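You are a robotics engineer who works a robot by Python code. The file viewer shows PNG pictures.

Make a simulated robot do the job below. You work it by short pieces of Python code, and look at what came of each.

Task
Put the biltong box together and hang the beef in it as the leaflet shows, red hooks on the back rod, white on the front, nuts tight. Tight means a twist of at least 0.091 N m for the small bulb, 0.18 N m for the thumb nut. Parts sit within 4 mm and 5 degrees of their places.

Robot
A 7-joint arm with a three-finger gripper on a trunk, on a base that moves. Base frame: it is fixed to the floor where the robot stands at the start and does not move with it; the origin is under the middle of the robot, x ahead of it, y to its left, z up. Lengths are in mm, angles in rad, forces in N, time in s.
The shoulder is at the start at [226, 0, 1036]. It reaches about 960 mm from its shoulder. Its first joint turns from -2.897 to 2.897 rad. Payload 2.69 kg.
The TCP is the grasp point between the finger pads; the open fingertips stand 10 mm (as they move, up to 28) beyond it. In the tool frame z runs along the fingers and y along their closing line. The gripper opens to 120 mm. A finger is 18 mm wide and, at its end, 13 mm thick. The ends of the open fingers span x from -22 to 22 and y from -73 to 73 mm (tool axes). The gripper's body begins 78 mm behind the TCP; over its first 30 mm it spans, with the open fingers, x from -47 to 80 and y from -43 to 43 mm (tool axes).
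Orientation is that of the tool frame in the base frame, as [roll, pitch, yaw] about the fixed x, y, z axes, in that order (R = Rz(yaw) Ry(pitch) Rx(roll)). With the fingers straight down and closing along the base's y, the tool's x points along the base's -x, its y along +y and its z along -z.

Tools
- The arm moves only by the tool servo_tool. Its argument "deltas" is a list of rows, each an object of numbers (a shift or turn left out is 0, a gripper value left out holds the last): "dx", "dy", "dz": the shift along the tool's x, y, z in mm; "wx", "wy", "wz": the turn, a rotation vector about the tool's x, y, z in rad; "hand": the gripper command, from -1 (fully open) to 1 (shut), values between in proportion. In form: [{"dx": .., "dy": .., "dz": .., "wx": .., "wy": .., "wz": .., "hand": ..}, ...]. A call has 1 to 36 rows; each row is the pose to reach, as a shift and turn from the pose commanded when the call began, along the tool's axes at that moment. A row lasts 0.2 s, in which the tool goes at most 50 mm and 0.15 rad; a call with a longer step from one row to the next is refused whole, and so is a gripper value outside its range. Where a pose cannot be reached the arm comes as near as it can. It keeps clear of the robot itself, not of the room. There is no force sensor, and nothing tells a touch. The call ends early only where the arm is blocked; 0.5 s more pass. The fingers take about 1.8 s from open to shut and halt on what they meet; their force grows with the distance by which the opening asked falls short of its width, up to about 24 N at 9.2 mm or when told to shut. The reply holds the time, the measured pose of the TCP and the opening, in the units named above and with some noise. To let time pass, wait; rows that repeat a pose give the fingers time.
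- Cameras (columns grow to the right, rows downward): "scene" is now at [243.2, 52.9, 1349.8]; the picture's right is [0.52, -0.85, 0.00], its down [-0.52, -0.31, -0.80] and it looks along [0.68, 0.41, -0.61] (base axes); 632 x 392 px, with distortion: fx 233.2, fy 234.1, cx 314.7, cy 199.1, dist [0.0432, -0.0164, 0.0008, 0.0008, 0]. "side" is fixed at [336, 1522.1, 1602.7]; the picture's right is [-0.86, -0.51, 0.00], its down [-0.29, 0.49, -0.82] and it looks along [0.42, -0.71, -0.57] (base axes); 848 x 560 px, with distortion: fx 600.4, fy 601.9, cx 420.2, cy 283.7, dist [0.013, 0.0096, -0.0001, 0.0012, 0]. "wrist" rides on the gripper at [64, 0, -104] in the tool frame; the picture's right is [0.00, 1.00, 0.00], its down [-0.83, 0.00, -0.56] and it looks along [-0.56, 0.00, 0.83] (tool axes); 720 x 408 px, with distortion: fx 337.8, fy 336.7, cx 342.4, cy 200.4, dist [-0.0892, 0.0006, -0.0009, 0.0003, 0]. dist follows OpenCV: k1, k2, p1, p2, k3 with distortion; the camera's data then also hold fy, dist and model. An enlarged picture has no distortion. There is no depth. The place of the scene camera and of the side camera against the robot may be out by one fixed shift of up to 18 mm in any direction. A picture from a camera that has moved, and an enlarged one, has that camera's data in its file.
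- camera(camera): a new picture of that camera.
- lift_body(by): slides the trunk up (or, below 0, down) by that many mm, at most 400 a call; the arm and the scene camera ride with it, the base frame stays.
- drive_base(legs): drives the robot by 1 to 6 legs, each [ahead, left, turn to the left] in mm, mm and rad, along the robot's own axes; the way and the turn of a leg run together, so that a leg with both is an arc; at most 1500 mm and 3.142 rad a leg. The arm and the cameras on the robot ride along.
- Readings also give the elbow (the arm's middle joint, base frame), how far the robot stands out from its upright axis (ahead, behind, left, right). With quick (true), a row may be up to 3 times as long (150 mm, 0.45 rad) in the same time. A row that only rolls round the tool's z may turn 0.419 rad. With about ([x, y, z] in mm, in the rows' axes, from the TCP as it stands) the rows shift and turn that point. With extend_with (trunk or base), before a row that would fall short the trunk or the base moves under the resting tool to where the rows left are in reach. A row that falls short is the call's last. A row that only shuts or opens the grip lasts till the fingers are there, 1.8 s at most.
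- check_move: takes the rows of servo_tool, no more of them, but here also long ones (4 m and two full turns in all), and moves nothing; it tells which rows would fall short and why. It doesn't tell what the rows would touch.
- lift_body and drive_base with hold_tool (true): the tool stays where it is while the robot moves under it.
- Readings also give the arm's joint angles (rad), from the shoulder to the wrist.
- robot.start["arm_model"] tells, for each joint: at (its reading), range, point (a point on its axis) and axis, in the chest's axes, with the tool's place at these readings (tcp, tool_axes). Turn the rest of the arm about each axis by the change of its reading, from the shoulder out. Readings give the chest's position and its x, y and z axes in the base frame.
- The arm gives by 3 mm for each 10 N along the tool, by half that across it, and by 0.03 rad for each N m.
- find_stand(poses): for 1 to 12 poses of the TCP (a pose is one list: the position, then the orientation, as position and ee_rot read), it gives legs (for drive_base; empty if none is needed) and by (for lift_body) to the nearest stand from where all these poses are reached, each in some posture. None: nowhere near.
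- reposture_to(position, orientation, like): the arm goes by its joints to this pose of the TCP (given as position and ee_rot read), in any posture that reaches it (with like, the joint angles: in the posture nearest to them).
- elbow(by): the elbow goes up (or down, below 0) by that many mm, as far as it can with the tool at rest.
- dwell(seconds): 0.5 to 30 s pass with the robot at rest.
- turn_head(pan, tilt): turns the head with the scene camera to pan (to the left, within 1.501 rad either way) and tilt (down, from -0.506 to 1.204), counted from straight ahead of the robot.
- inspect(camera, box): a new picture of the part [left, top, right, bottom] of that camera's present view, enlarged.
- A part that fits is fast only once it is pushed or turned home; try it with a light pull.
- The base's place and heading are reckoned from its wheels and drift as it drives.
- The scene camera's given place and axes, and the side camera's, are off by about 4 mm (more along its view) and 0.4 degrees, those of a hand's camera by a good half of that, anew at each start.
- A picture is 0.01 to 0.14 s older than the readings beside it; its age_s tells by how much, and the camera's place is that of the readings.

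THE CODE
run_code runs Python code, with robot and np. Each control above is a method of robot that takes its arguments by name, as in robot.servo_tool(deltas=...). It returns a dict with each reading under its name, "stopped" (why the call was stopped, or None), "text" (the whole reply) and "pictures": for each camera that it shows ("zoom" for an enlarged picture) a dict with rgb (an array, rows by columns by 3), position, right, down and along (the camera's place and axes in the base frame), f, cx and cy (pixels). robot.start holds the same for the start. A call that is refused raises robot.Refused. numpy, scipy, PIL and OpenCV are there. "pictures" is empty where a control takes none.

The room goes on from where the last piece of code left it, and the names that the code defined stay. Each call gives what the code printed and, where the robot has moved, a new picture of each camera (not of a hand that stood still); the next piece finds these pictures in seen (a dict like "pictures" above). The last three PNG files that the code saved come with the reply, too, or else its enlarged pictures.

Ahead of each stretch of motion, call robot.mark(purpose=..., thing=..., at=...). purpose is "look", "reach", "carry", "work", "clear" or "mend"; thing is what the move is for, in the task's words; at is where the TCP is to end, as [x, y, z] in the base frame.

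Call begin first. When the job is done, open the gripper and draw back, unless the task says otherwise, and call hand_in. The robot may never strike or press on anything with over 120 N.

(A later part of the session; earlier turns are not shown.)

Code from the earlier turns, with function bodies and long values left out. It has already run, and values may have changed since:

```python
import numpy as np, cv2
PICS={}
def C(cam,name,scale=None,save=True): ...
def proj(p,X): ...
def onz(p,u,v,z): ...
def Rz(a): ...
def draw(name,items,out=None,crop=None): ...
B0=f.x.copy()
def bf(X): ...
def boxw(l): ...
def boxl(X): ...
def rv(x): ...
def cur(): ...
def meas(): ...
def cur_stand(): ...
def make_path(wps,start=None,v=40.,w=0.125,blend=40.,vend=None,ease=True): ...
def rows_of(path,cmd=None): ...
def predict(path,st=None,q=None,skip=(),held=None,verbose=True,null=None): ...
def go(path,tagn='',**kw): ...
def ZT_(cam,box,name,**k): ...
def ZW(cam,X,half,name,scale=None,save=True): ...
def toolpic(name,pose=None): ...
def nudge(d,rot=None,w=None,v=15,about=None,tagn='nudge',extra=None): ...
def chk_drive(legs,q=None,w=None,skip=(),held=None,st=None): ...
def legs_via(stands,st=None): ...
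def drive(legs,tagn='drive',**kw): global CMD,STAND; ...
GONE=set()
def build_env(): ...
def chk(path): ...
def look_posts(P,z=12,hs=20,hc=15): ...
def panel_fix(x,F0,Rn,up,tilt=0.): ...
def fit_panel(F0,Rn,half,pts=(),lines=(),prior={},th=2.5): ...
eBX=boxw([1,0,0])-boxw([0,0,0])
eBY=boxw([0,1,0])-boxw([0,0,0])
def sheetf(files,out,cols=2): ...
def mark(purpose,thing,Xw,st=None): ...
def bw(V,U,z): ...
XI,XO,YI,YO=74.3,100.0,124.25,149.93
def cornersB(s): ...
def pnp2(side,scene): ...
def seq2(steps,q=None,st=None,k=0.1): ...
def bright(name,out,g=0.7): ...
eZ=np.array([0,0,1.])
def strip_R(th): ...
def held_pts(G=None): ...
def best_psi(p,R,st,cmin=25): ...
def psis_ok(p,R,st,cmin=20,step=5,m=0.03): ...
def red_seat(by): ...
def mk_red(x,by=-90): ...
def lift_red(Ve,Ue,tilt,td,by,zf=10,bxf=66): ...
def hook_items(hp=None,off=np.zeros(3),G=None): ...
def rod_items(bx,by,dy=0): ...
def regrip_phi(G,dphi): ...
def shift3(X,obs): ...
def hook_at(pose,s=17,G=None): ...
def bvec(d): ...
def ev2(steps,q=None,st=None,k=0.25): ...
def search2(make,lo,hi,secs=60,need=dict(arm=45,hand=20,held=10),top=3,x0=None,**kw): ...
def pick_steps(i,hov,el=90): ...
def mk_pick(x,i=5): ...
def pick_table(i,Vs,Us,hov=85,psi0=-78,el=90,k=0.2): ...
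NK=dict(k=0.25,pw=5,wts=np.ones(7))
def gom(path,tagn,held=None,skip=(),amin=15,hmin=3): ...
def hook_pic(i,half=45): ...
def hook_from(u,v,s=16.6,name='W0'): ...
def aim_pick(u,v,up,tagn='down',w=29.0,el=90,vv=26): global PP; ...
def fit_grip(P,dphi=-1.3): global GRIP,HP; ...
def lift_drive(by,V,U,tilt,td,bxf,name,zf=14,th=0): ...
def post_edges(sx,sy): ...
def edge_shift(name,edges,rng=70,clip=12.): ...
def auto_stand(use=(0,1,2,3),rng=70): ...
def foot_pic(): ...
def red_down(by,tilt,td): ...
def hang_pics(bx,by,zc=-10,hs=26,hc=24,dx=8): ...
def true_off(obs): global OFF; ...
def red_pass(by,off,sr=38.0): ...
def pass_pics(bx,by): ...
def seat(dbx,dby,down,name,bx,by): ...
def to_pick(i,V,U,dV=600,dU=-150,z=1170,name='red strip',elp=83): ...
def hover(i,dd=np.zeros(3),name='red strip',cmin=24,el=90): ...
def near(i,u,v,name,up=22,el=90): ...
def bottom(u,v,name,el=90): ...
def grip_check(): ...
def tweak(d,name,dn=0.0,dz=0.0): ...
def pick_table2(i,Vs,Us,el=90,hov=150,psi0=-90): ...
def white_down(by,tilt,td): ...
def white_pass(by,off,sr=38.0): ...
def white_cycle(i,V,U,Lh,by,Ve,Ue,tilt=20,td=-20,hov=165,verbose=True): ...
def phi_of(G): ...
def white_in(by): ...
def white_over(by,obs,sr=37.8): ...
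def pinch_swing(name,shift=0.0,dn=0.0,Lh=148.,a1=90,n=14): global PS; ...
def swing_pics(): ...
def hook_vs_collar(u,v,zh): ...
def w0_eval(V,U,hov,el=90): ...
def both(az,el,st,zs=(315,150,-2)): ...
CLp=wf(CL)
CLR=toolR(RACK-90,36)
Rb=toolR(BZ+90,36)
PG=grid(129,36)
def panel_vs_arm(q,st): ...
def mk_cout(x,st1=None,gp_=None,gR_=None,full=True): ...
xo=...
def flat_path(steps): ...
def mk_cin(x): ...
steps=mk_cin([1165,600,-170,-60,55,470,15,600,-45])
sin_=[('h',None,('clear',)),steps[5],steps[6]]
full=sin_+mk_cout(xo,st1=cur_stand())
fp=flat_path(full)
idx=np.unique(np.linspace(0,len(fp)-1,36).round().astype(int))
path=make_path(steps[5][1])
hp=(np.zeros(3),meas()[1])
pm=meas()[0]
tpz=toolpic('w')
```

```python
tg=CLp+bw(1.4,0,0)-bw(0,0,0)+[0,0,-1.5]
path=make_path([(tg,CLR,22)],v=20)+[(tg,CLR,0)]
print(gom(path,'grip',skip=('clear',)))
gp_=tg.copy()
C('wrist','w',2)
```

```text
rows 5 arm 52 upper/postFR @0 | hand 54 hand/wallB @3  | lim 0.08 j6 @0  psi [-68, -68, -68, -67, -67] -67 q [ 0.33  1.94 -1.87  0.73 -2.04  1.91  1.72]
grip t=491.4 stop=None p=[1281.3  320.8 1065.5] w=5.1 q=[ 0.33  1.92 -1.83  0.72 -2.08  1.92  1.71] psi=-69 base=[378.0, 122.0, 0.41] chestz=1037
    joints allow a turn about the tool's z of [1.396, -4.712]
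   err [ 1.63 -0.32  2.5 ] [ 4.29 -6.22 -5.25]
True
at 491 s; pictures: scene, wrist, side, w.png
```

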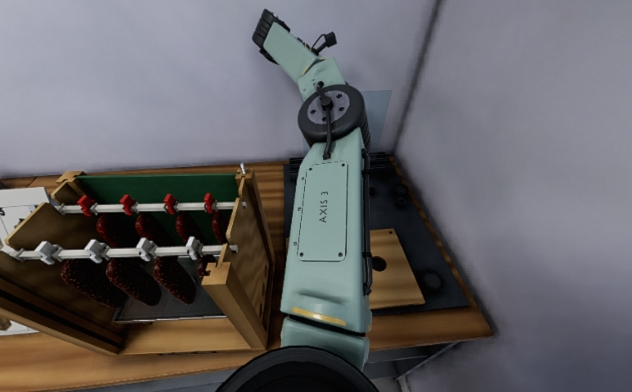

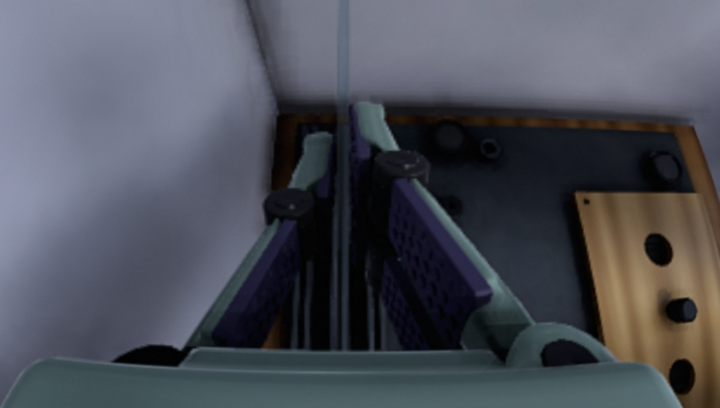

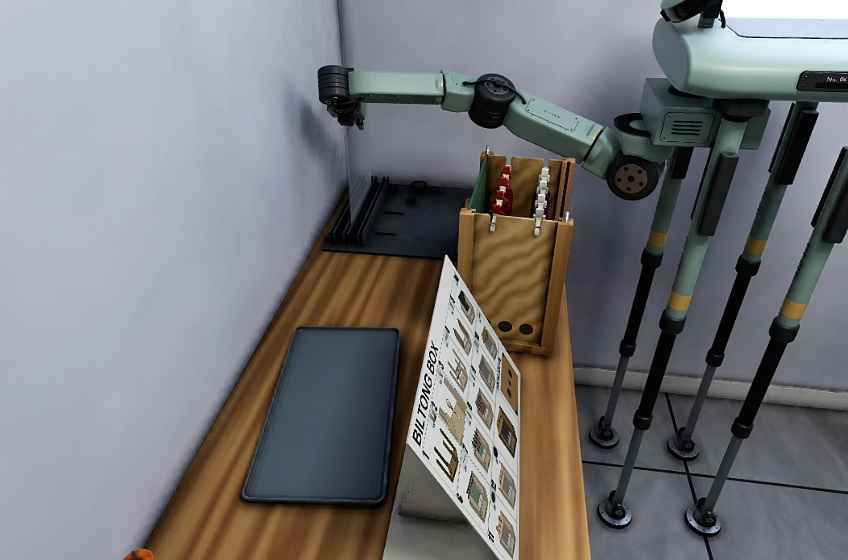

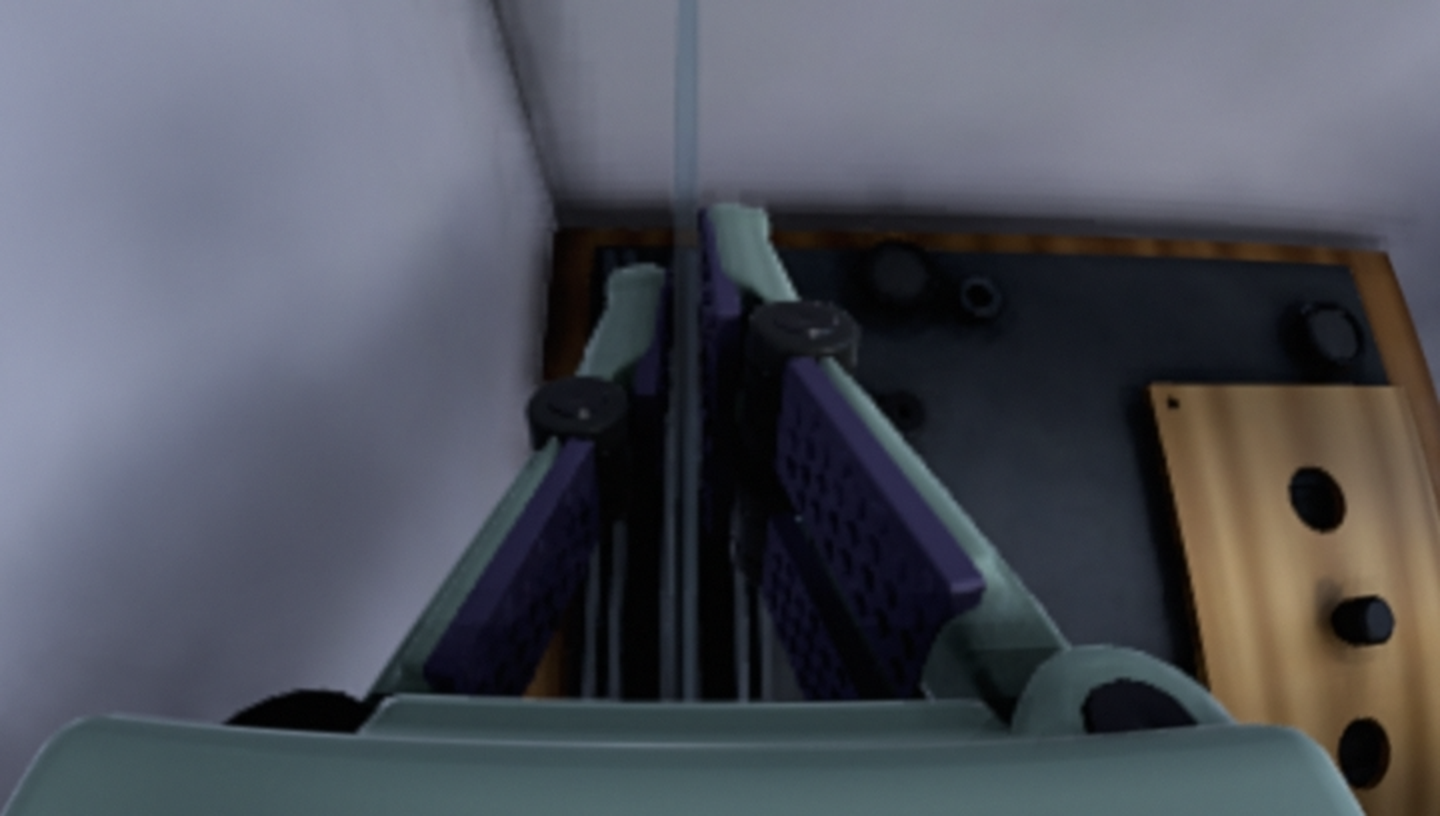

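```python
ZT_('wrist',[410,100,530,168],'m1',save=False); ZT_('wrist',[600,130,720,198],'m2',save=False); ZT_('wrist',[560,180,720,270],'m3',save=False)
for n in ('m1','m2'): print(PICS[n]['rgb'].shape)
bright('m1'); bright('m2')
so=mk_cout(xo,st1=cur_stand(),gp_=gp_,gR_=CLR)
path=make_path(so[1][1],**so[1][2]); predict(path,held=PG,skip=('rack','clear'),null=NK); print(chk(path))
```

```text
(411, 720, 3)
(411, 720, 3)
Traceback (most recent call last):
  File "code342", line 3, in <module>
    bright('m1'); bright('m2')
    ~~~~~~^^^^^^
TypeError: bright() missing 1 required positional argument: 'out'
at 491 s; pictures: 1400_zoom.png, 1401_zoom.png, 1402_zoom.png
```

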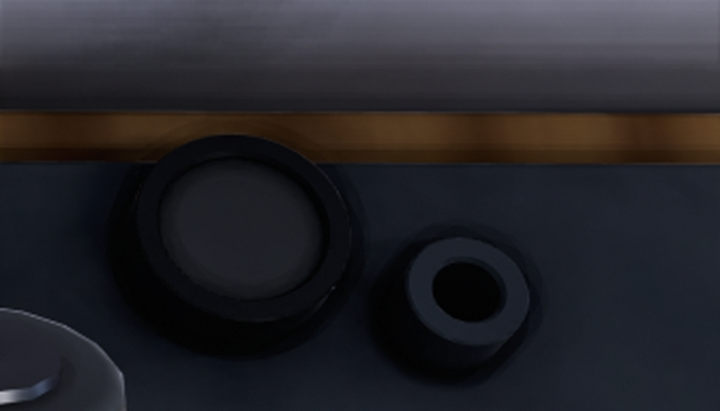

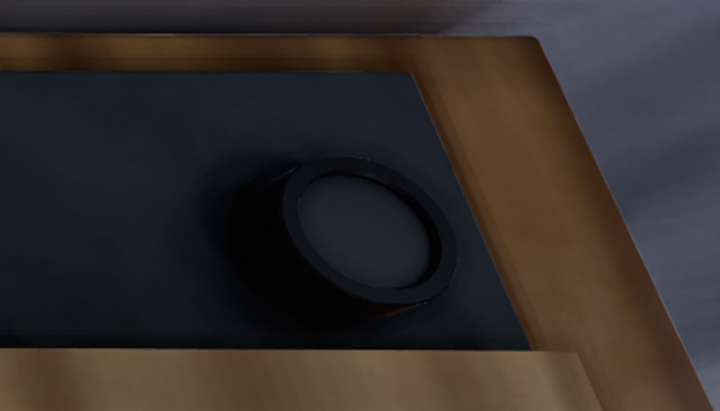

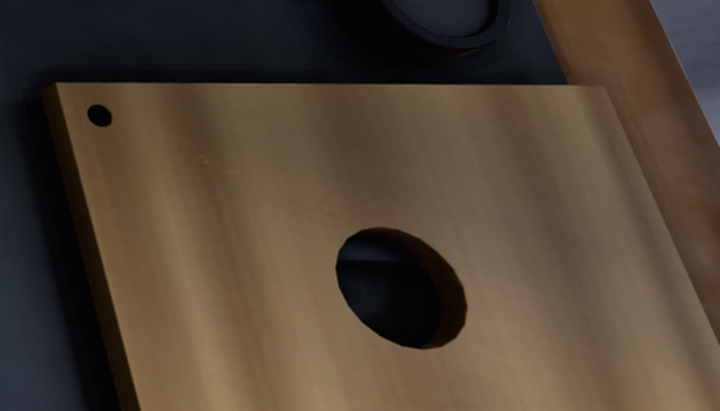

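```python
so=mk_cout(xo,st1=cur_stand(),gp_=gp_,gR_=CLR)
path=make_path(so[1][1],**so[1][2]); 
mark('carry','clear front panel',boxw([-87.14,0,-2]))
predict(path,held=PG,skip=('rack','clear'),null=NK); print(predict.res, chk(path), len(path))
if predict.res['arm']>25 and predict.res['held']>12 and chk(path):
    go(path,'swing'); GONE.add('clear'); build_env()
L=legs_via([(465,10)]); chk_drive(L,held=PG); print(L)
```

```text
rows 28 arm 53 wrist/wallB @0 | hand 54 hand/wallB @0 | held 26 studBR @18 | lim 0.00 j2 @5  psi [-68, -66, -79, -98, -112, -124, -134] -135 q [ 0.63  1.98 -0.4   1.48 -0.9   1.71  0.04]
{'arm': np.float64(52.757458184915606), 'hand': np.float64(53.761775526054876), 'held': np.float64(26.17848523687629), 'short': np.float64(0.011161594955288229), 'lim': np.float64(0.0)} True 28
swing t=497.5 stop=None p=[ 802.3  480.9 1401.6] w=5.1 q=[ 0.51  1.94 -0.31  1.48 -1.02  1.8   0.1 ] psi=-145 base=[378.0, 122.0, 0.41] chestz=1039
    joints allow a turn about the tool's z of [3.142, -3.142]
   err [ 1.11 -1.19  1.98] [-2.03 -1.71 -3.81]
  drive: arm 74 upper/postFR @0 | hand 286 finger/studBR @0 | held 21 studFL @9 | base 54 end shoulder [465.  10.] -0.0
[[-140.497043364269, 53.9892348458736, -0.0006600823757318408]]
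at 497 s; pictures: scene, wrist, side
```

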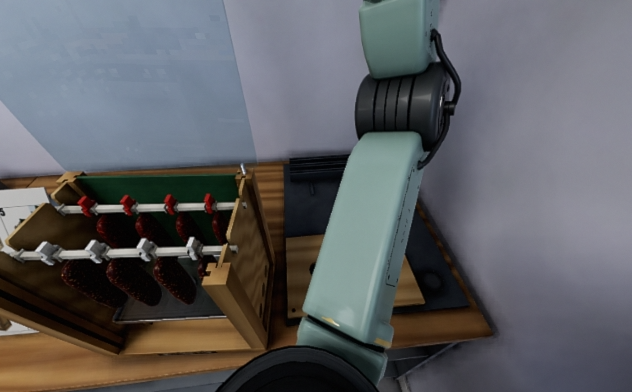

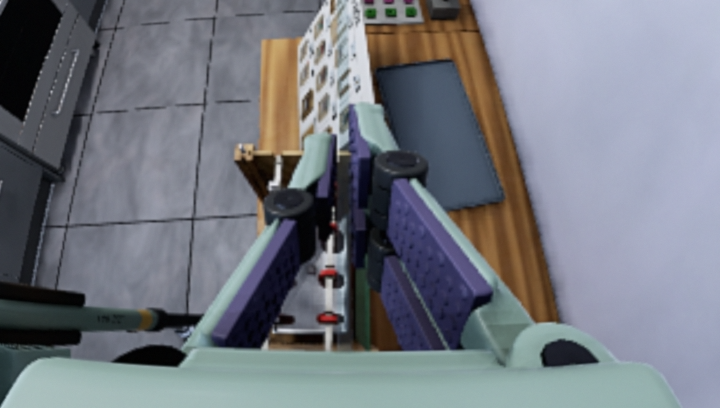

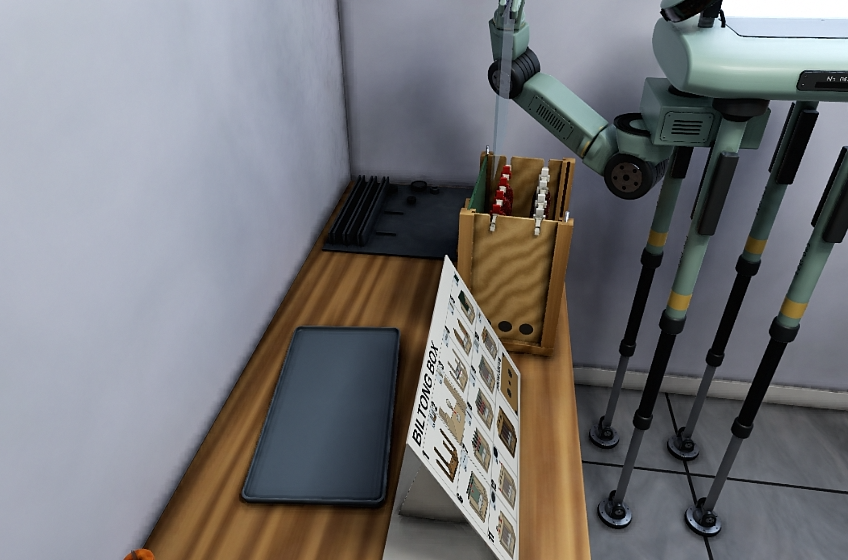

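```python
pm,Rm=meas()
PC=np.array([Rb.T@(v) for v in [129*eBY,-129*eBY,-129*eBY-277*eZ,129*eBY-277*eZ,129*eBY]])
P=PC@Rm.T+pm
print([boxl(x) for x in P[:4]])
ZW('scene',0.5*(P[2]+P[3]),130,'cp',save=False); draw('cp',[(list(P),'lime')],out='cpd')
ZW('side',0.5*(P[2]+P[3]),70,'cq',save=False); draw('cq',[(list(P),'lime')],out='cqd')
```

```text
[array([ 56.27,  84.96, 316.66]), array([  55.48, -173.04,  317.3 ]), array([  55.74, -173.73,   40.3 ]), array([56.53, 84.27, 39.66])]
at 497 s; pictures: cpd.png, cqd.png
```

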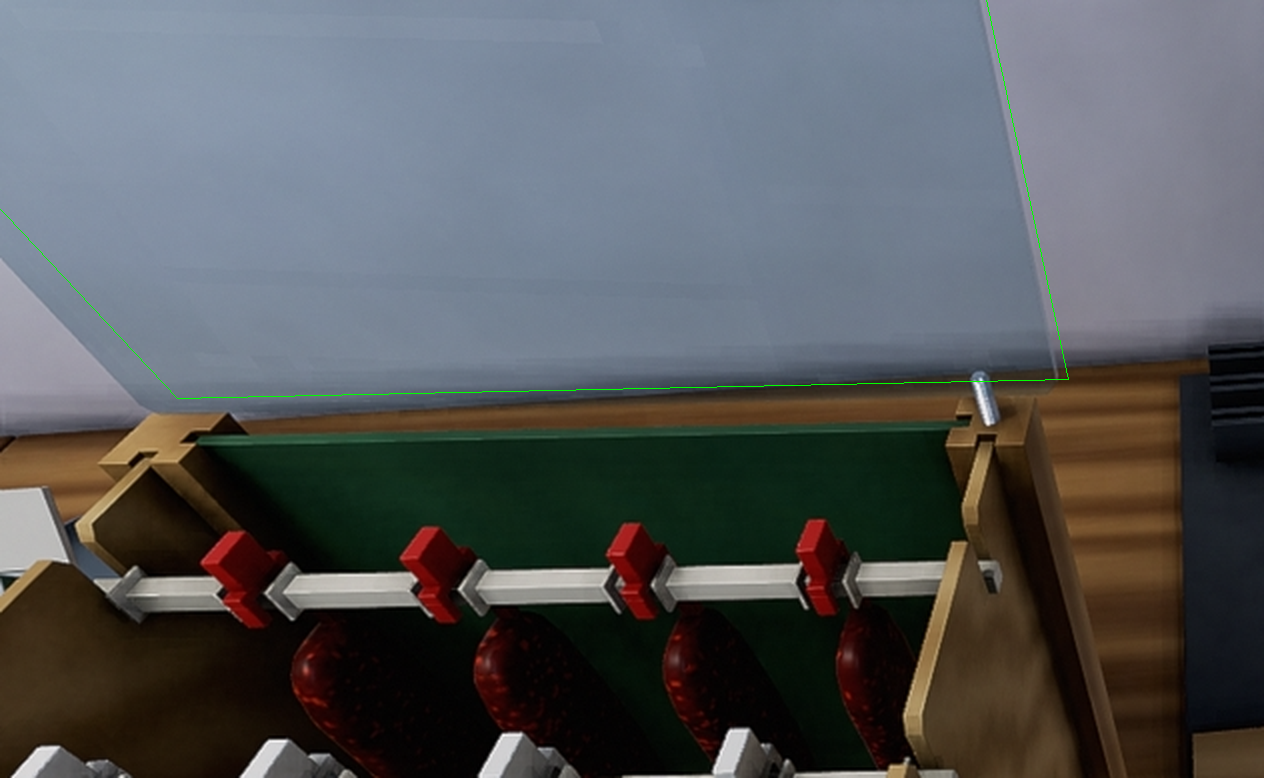

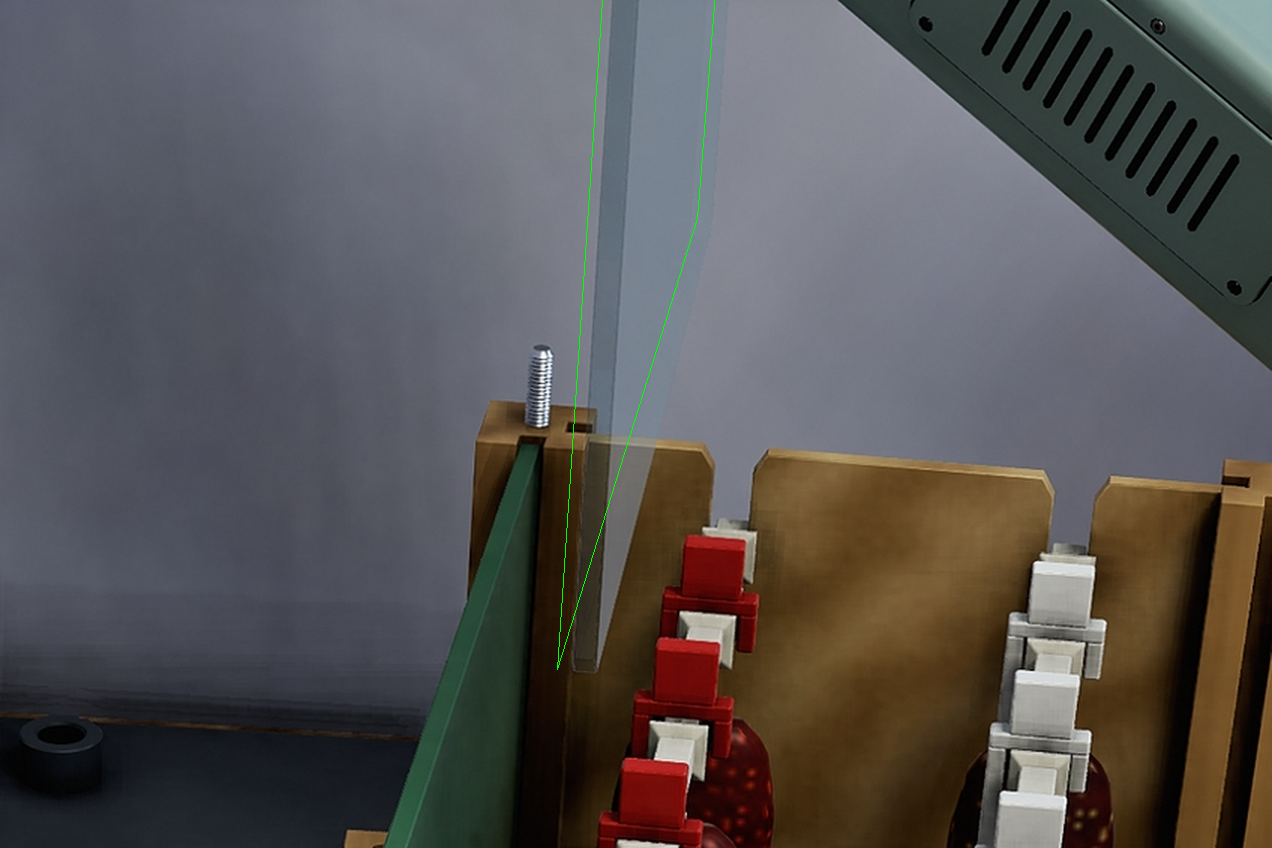

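```python
L=legs_via([(471,8)]); chk_drive(L,held=PG)
if chk_drive.res>12: drive(L)
auto_stand(use=(0,1,3)); auto_stand()
```

```text
drive: arm 74 upper/postFR @0 | hand 286 finger/studBR @0 | held 23 studFL @9 | base 53 end shoulder [471.   8.] -0.0
drive t=499.1 stop=None p=[ 661.2  475.5 1402.4] w=5.1 q=[ 0.51  1.94 -0.31  1.47 -1.02  1.8   0.1 ] psi=-145 base=[240.7, 116.0, 0.405] chestz=1040
   shoulder [ 472.01    8.74 1039.5 ] heading -0.1
   B0 [-9. -4.] 3.04   B1 [-6.  0.] 3.01   B3 [-4. -2.] 3.09
  pnp [-0.77 -1.31 -0.24] [-0.32 -1.68  0.29] res px 0.7
  stand [ 470.81    7.81 1039.5 ]
   B0 [-1.  4.] 3.04   B1 [-1.  3.] 2.99   B2 [-3.  4.] 2.98   B3 [-3.  2.] 3.07
  pnp [0.28 0.33 0.47] [-0.84  0.02 -0.56] res px 0.5
  stand [ 471.19    8.01 1039.5 ]
at 499 s; pictures: scene, wrist, side, posts.png
```

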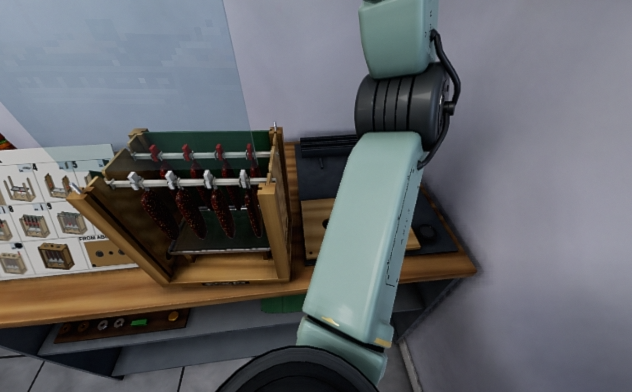

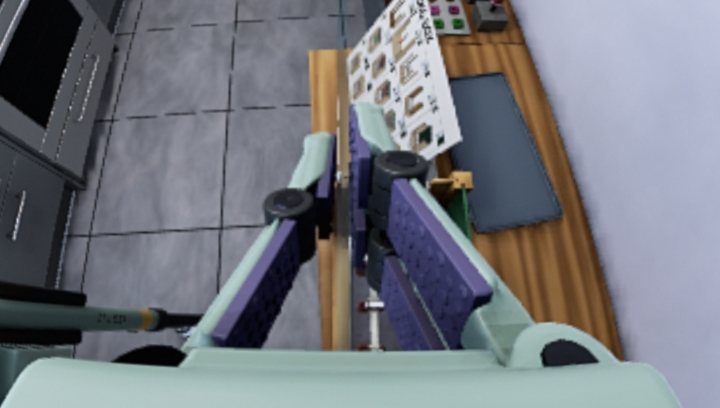

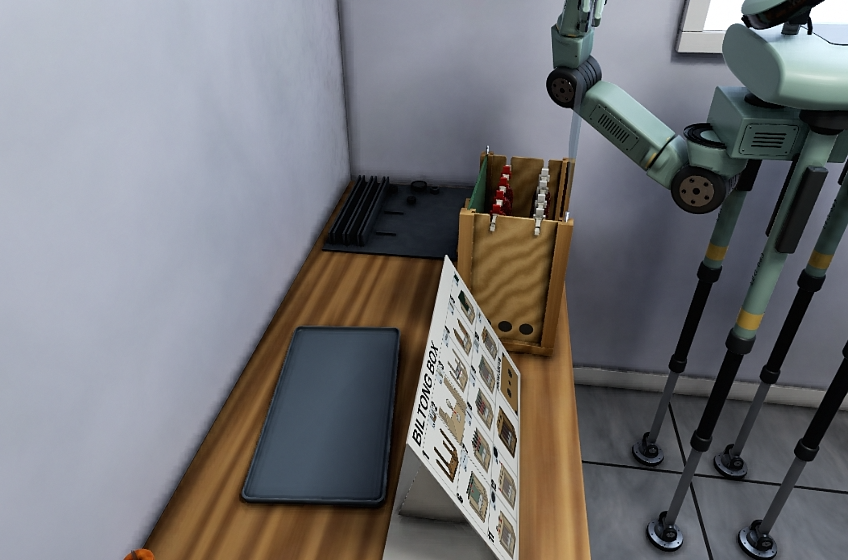

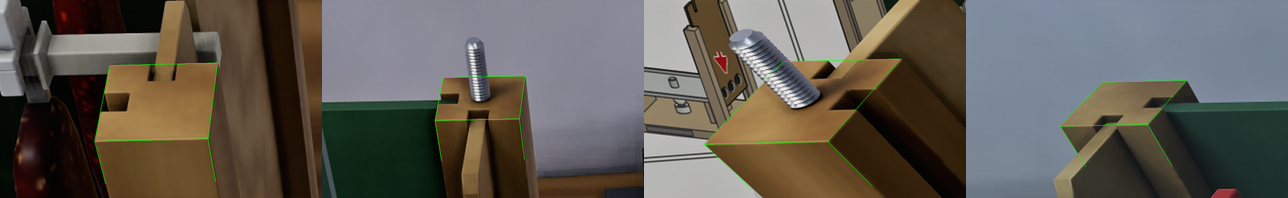

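```python
look_posts(cornersB(-1),z=22,hs=30,hc=26)
```

```text
t1 tile 645 429
at 499 s; pictures: t1.png
```

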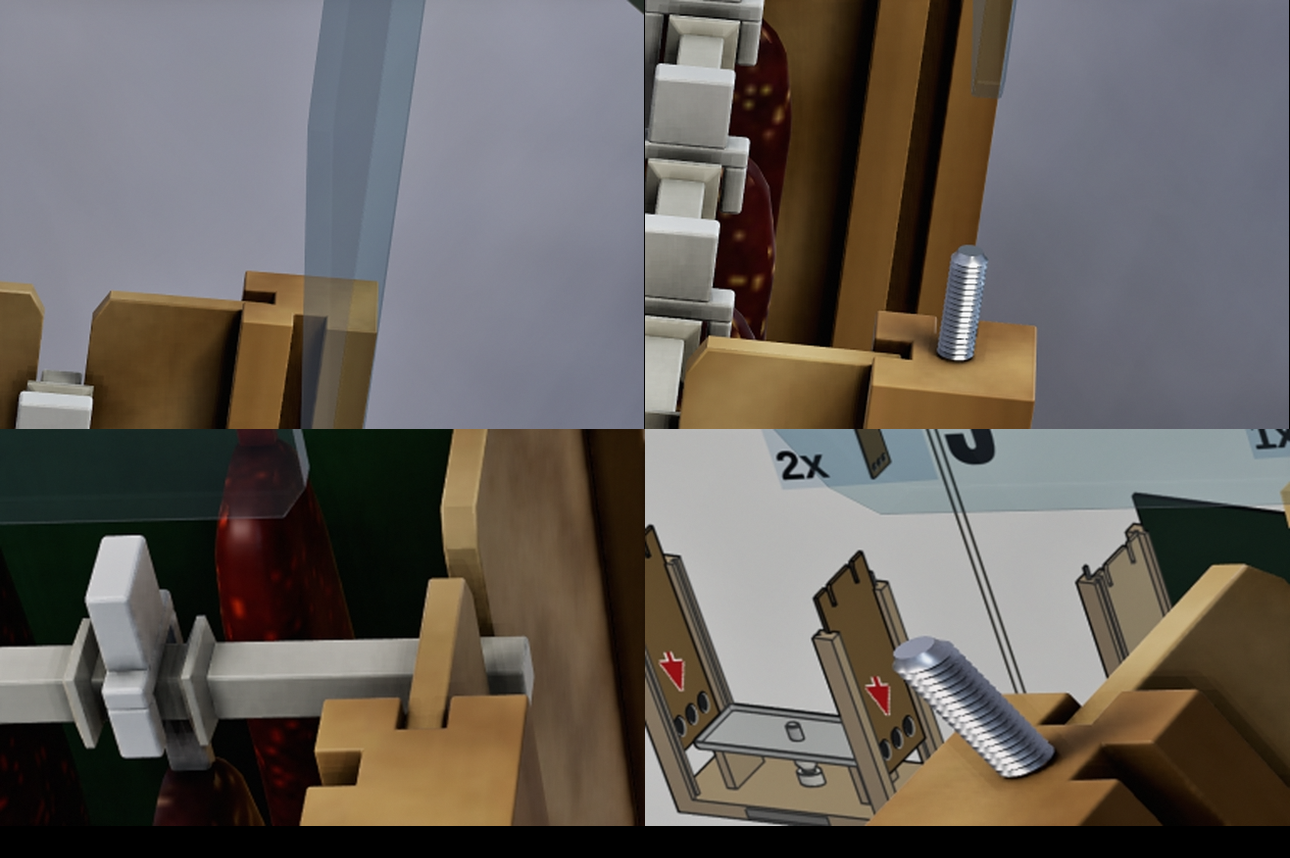

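```python
F0=boxw([-87.14,0,0]); Rn=Rz(B0[3]+np.pi/2); hf=129.2
pnp2([((-XI,-YO),245,271),((-XO,-YO),377,281),((-XI,YI),877,311),((-XO,YI),1037,326),((-XI,YO),873,358),((-XO,YO),1035,374)],None)
bf_=([-hf,2.5,0],[hf,2.5,0]); bb_=([-hf,-2.5,0],[hf,-2.5,0])
Lf=([hf,2.5,0],[hf,2.5,277]); Lb=([hf,-2.5,0],[hf,-2.5,277]); Rf=([-hf,2.5,0],[-hf,2.5,277]); Rbk=([-hf,-2.5,0],[-hf,-2.5,277])
lines=[(*bf_,2,524),(*bf_,284,518),(*bf_,884,514),(*bf_,1130,509),(*Lf,766,431),(*Lf,832,488),(*Rbk,305,431),(*Rbk,309,466),
       (*Lf,425,1),(*Lf,366,427),(*Lf,1016,1),(*Lf,1005,68),(*bb_,308,140),(*bb_,302,427),(*Rbk,324,2),(*Rbk,312,95)]
x=fit_panel(F0,Rn,hf,lines=lines,prior={2:(40,10),3:(0,0.01)})
def panel_items(x,c=(4,7)):
    it=[]
    for y in (-2.5,2.5):
        it.append(([F0+Rn@(x[:3]+rv(x[3:])@np.array(v)) for v in [(-hf,y,277),(-hf,y,c[1]),(-hf+c[0],y,0),(hf-c[0],y,0),(hf,y,c[1]),(hf,y,277)]],'lime'))
    return it
def post_items(): return [([boxw(a),boxw(b)],'cyan') for s in (-1,1) for a,b in post_edges(-1,s)]
for n in ('A0','A1','B0','B1'): draw(n,panel_items(x)+post_items(),out=n+'d')
```

```text
pnp [-0.73  4.55 -2.77] [-2.06 -1.25 -0.83] res px 15.2
panel: off (along,normal,up) [-1.78 -1.8  39.68] rot mrad [ 4.07 -5.58  8.73] sd [0.11 0.1  0.13] [2.17 1.09 0.71] res 5.5
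  corners [array([-1.77, -2.93, 38.96]), array([-1.78, -0.68, 40.4 ])]
at 499 s; pictures: A1d.png, B0d.png, B1d.png
```

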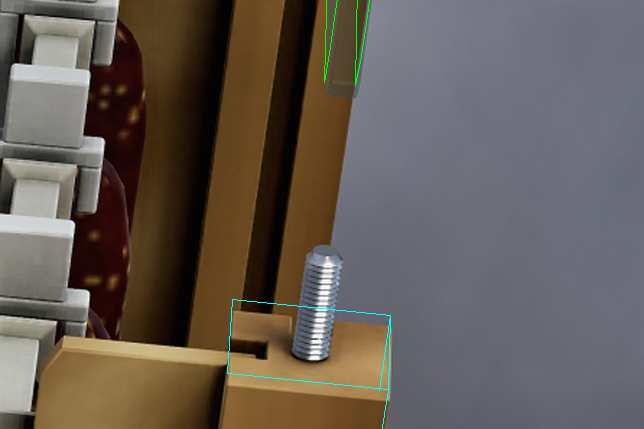

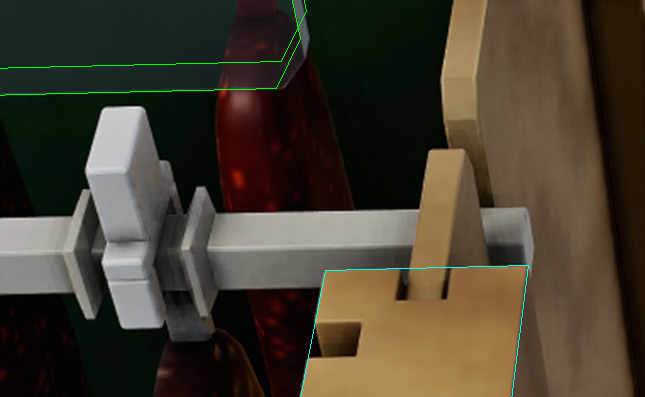

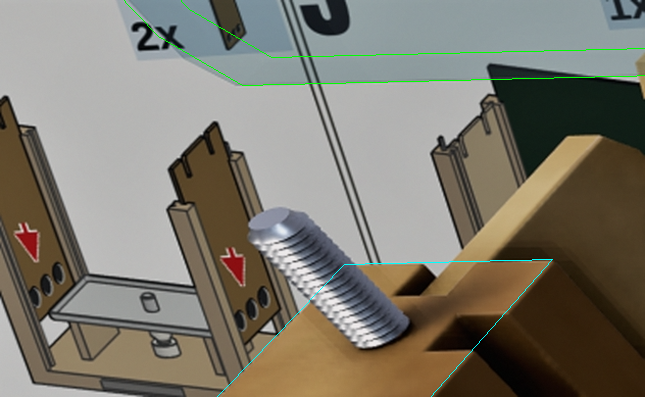

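```python
look_posts(cornersB(-1),z=22,hs=30,hc=26)
pnp2([((-XI,-YO),245,271),((-XO,-YO),377,281),((-XI,YI),877,311),((-XO,YI),1037,326),((-XO,YO),1032,401)],None)
x=fit_panel(F0,Rn,hf,lines=lines,prior={2:(40,10),3:(0,0.01)})
for n in ('A0','A1','B0','B1'): draw(n,panel_items(x,(3.5,4))+post_items(),out=n+'d')
sheetf(['A0d','A1d','B0d','B1d'],'t2')
```

```text
t1 tile 645 429
  pnp [ 0.66  0.23 -0.14] [ 0.17 -0.36 -0.77] res px 2.1
panel: off (along,normal,up) [-1.76 -1.82 39.66] rot mrad [ 5.05 -5.49  8.63] sd [0.11 0.1  0.13] [2.15 1.09 0.71] res 5.3
  corners [array([-1.75, -2.94, 38.95]), array([-1.76, -0.71, 40.38])]
t2 tile 645 429
at 499 s; pictures: t1.png, t2.png
```

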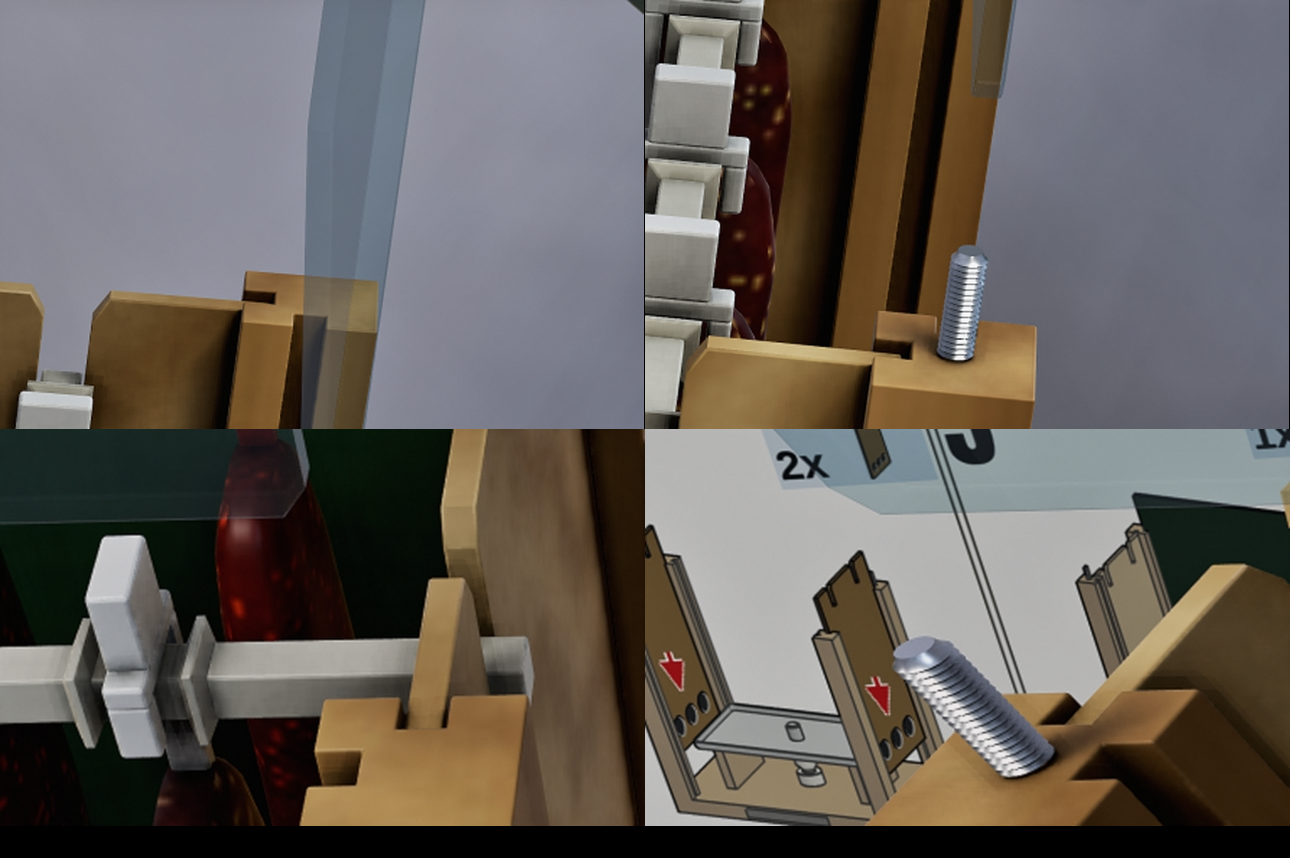

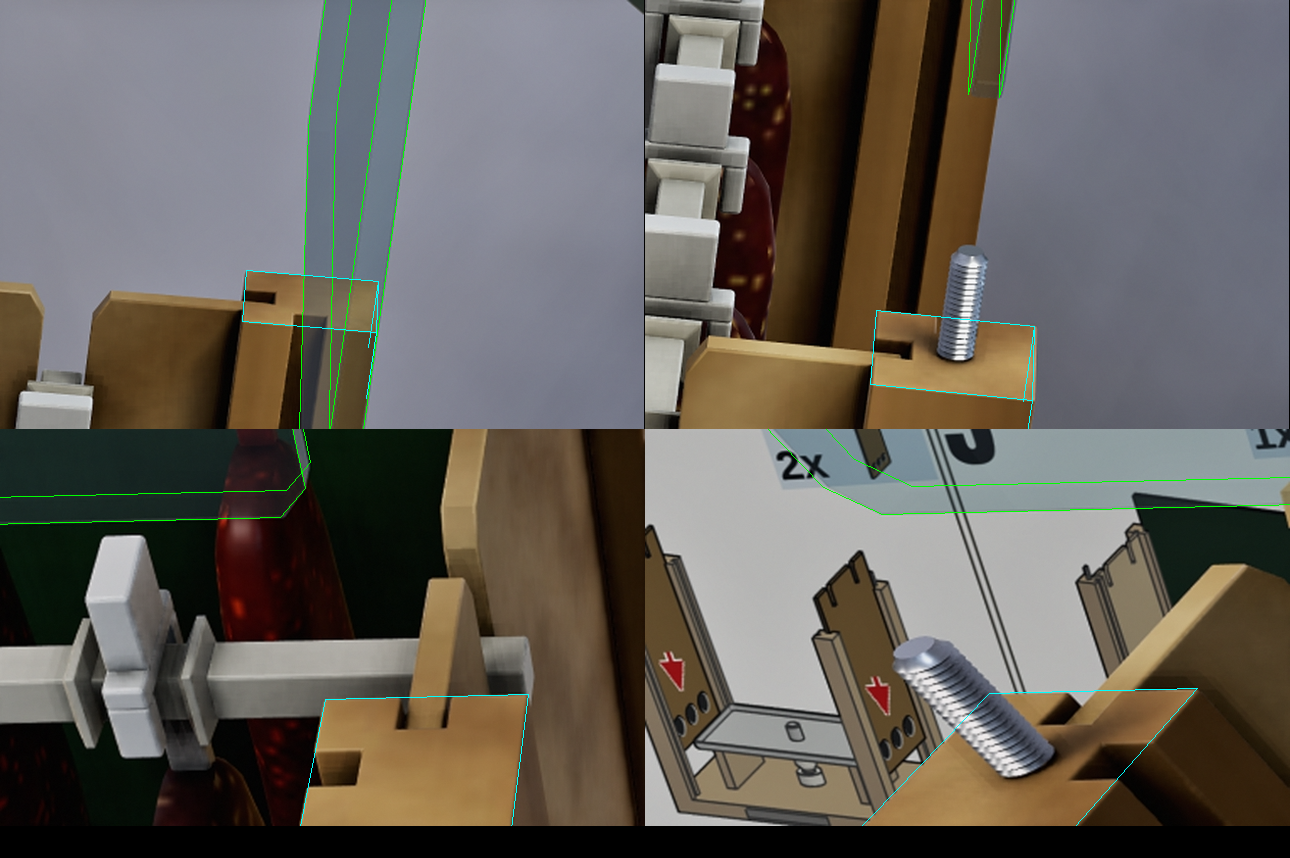

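```python
pt,Rt=panel_fix(x,F0,Rn,4.5)
p0,R0=cur(); print(boxl(pt)-boxl(p0))
path=make_path([(pt+[0,0,20],Rt,0),(pt,Rt,0)],v=12,blend=4)
print(gom(path,'lower'))
look_posts(cornersB(-1),z=8,hs=20,hc=15)
```

```text
[ -3.23   3.24 -35.14]
  rows 5 arm 106 upper/postFR @0 | hand 257 finger/whitehooks @4  | lim 0.23 j2 @0  psi [-143, -141, -139, -138, -136] -136 q [ 0.63  1.89 -0.39  1.62 -0.94  1.68  0.09]
lower t=501.3 stop=None p=[ 657.1  477.9 1365.9] w=5.1 q=[ 0.53  1.86 -0.33  1.61 -1.02  1.76  0.13] psi=-144 base=[239.6, 114.3, 0.407] chestz=1039
    joints allow a turn about the tool's z of [3.316, -3.142]
   err [ 0.02  0.41 -1.36] [-1.93 -2.17  1.75]
True
t1 tile 645 429
at 501 s; pictures: scene, wrist, side, t1.png
```

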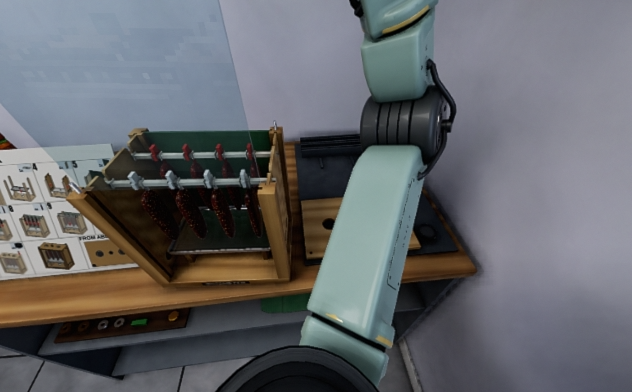

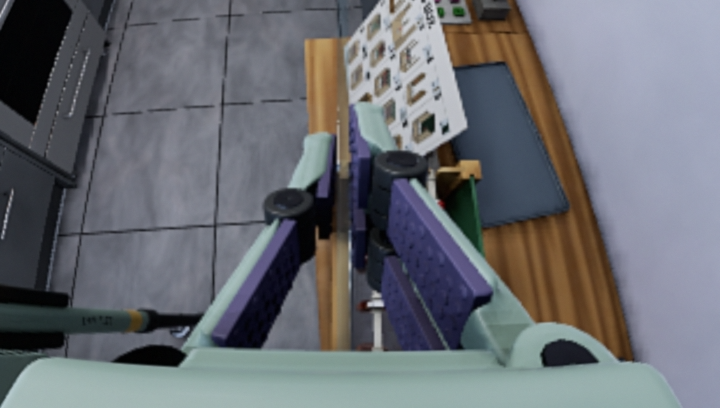

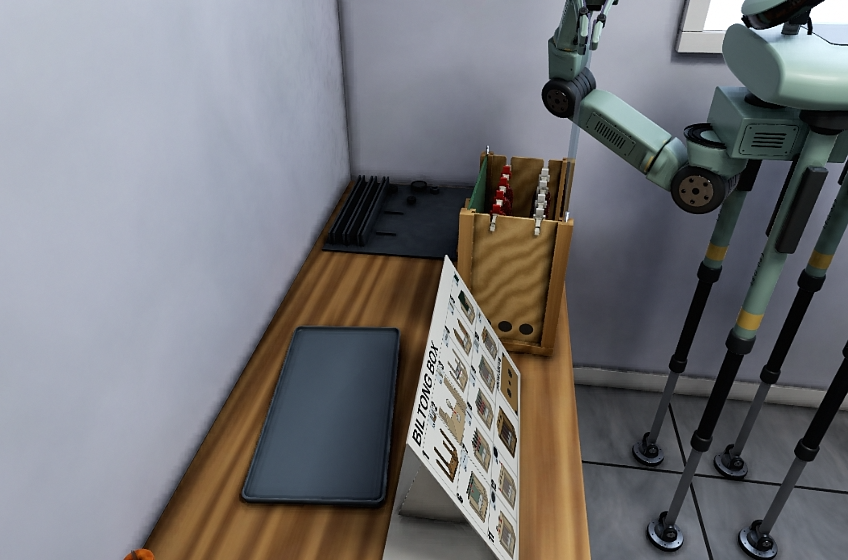

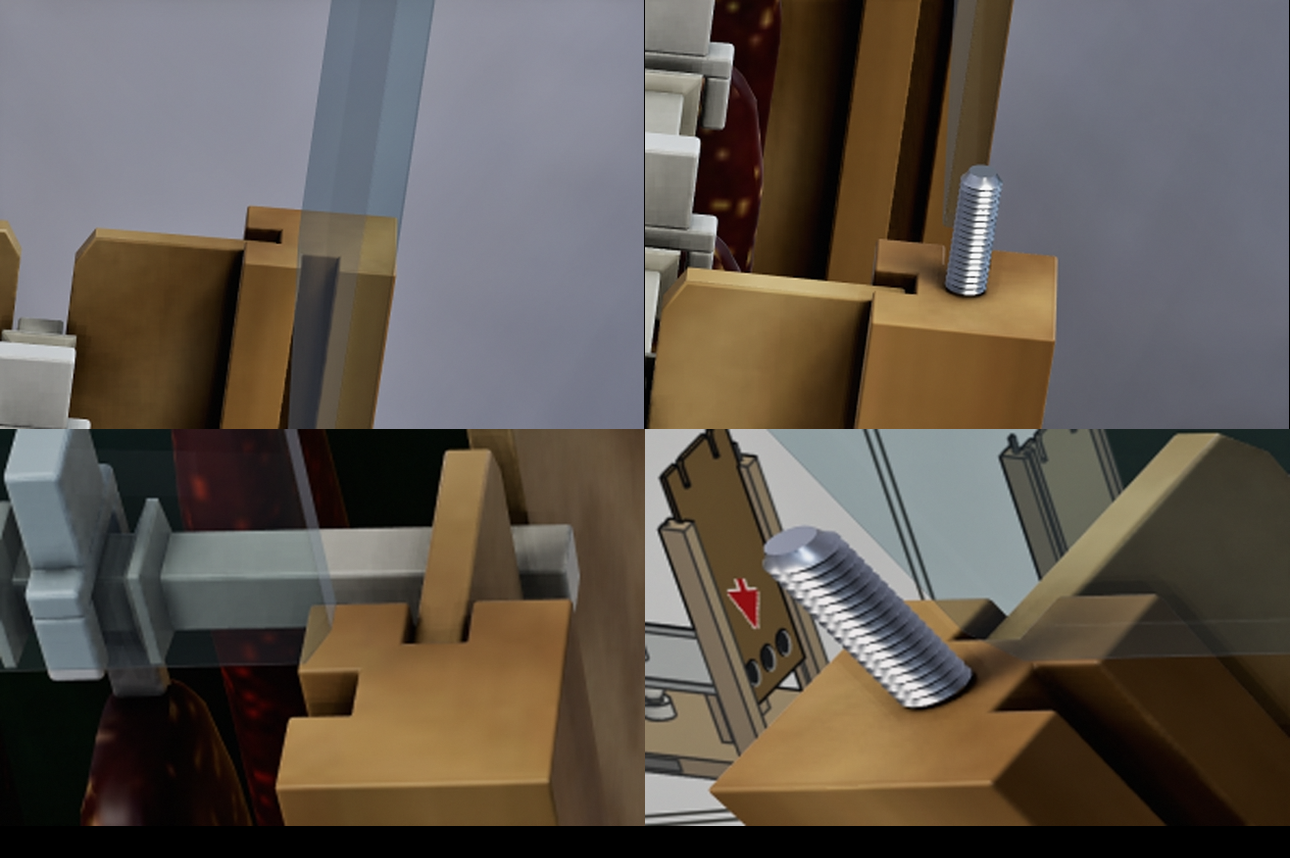

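```python
pnp2([((-XI,-YO),248,206),((-XO,-YO),396,218),((-XO,-YI),394,275),((-XI,YI),879,239),((-XO,YI),1058,256),((-XO,YO),1055,341)],
     [((-XI,-YI),311,604),((-XI,-YO),573,599),((-XO,-YO),551,782),((-XO,-YI),275,789),((-XO,YO),709,791),((-XO,YI),995,784),((-XI,YI),1157,594)])
lines=[(*bf_,2,673),(*bf_,303,665),(*bf_,1030,661),(*bf_,1288,653),(*Lf,768,431),(*Lf,915,590),(*Rbk,300,431),(*Rbk,334,600),
       (*Lf,434,1),(*Lf,376,427),(*Lf,1012,1),(*Lf,990,160),(*bb_,296,290),(*bb_,289,427),(*Rbk,331,2),(*Rbk,303,205)]
x=fit_panel(F0,Rn,hf,lines=lines,prior={2:(4,10),3:(0,0.01)})
for n in ('A0','A1','B0','B1'): draw(n,panel_items(x,(3.5,4))+post_items(),out=n+'d')
sheetf(['A0d','A1d','B0d','B1d'],'t2')
```

```text
pnp [ 1.13  0.52 -0.2 ] [ 0.08 -0.64 -1.32] res px 1.6
  pnp [0.38 0.02 0.5 ] [-0.19  1.3   0.54] res px 3.1
panel: off (along,normal,up) [-0.03 -1.63  4.5 ] rot mrad [1.01 0.   0.7 ] sd [0.1  0.1  0.13] [1.63 1.02 0.62] res 4.5
  corners [array([-0.03, -1.72,  4.5 ]), array([-0.03, -1.54,  4.5 ])]
t2 tile 645 429
at 501 s; pictures: t2.png
```

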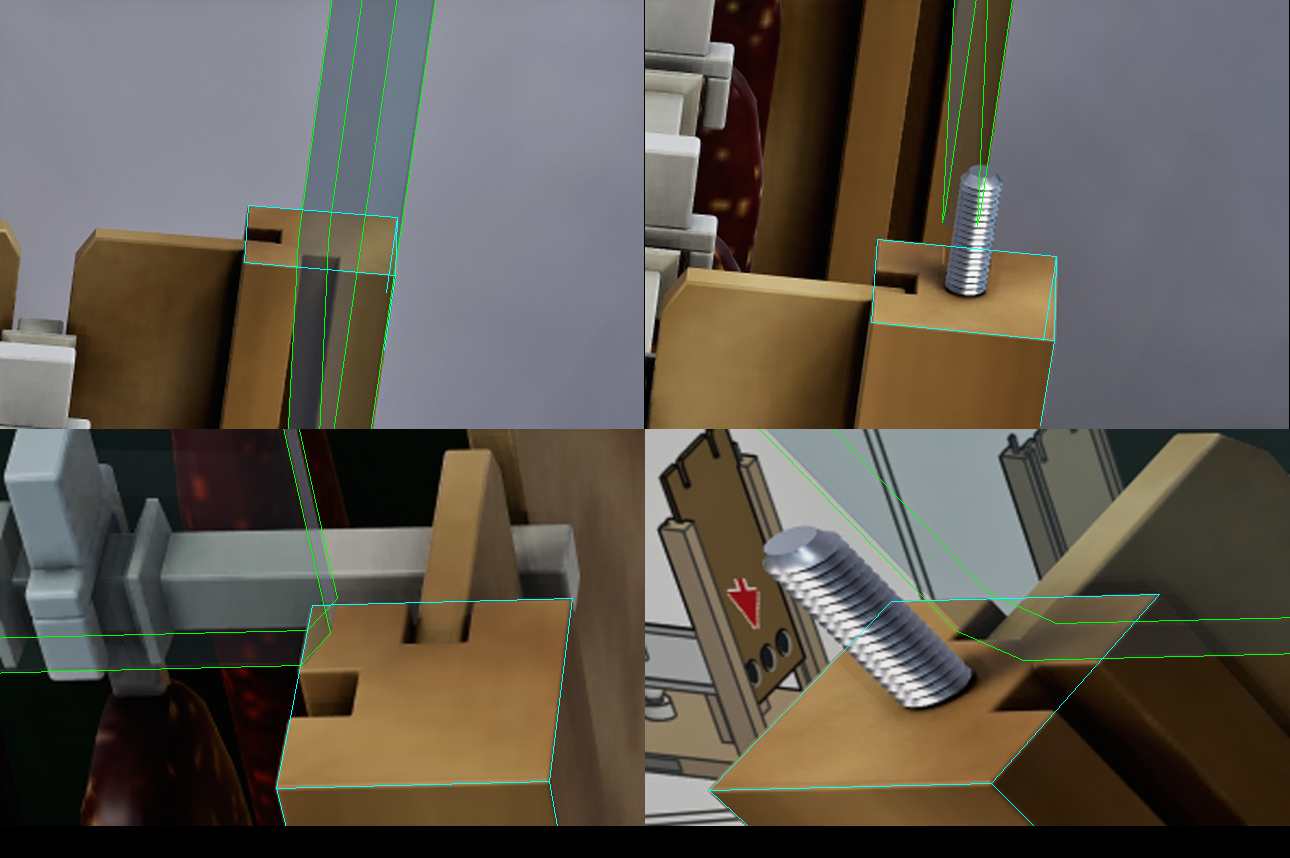

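```python
nudge(-1.2*eBX-2*eZ,v=6)
look_posts(cornersB(-1),z=8,hs=20,hc=15)
```

```text
nudge t=502.1 stop=None p=[ 656.9  478.  1364.9] w=5.1 q=[ 0.53  1.86 -0.33  1.62 -1.02  1.76  0.14] psi=-144 base=[239.6, 114.3, 0.407] chestz=1040
    joints allow a turn about the tool's z of [3.316, -3.142]
   err [ 0.96  0.91 -0.36] [ 1.48 -2.87 -1.67]
t1 tile 645 429
at 502 s; pictures: scene, wrist, side, t1.png
```

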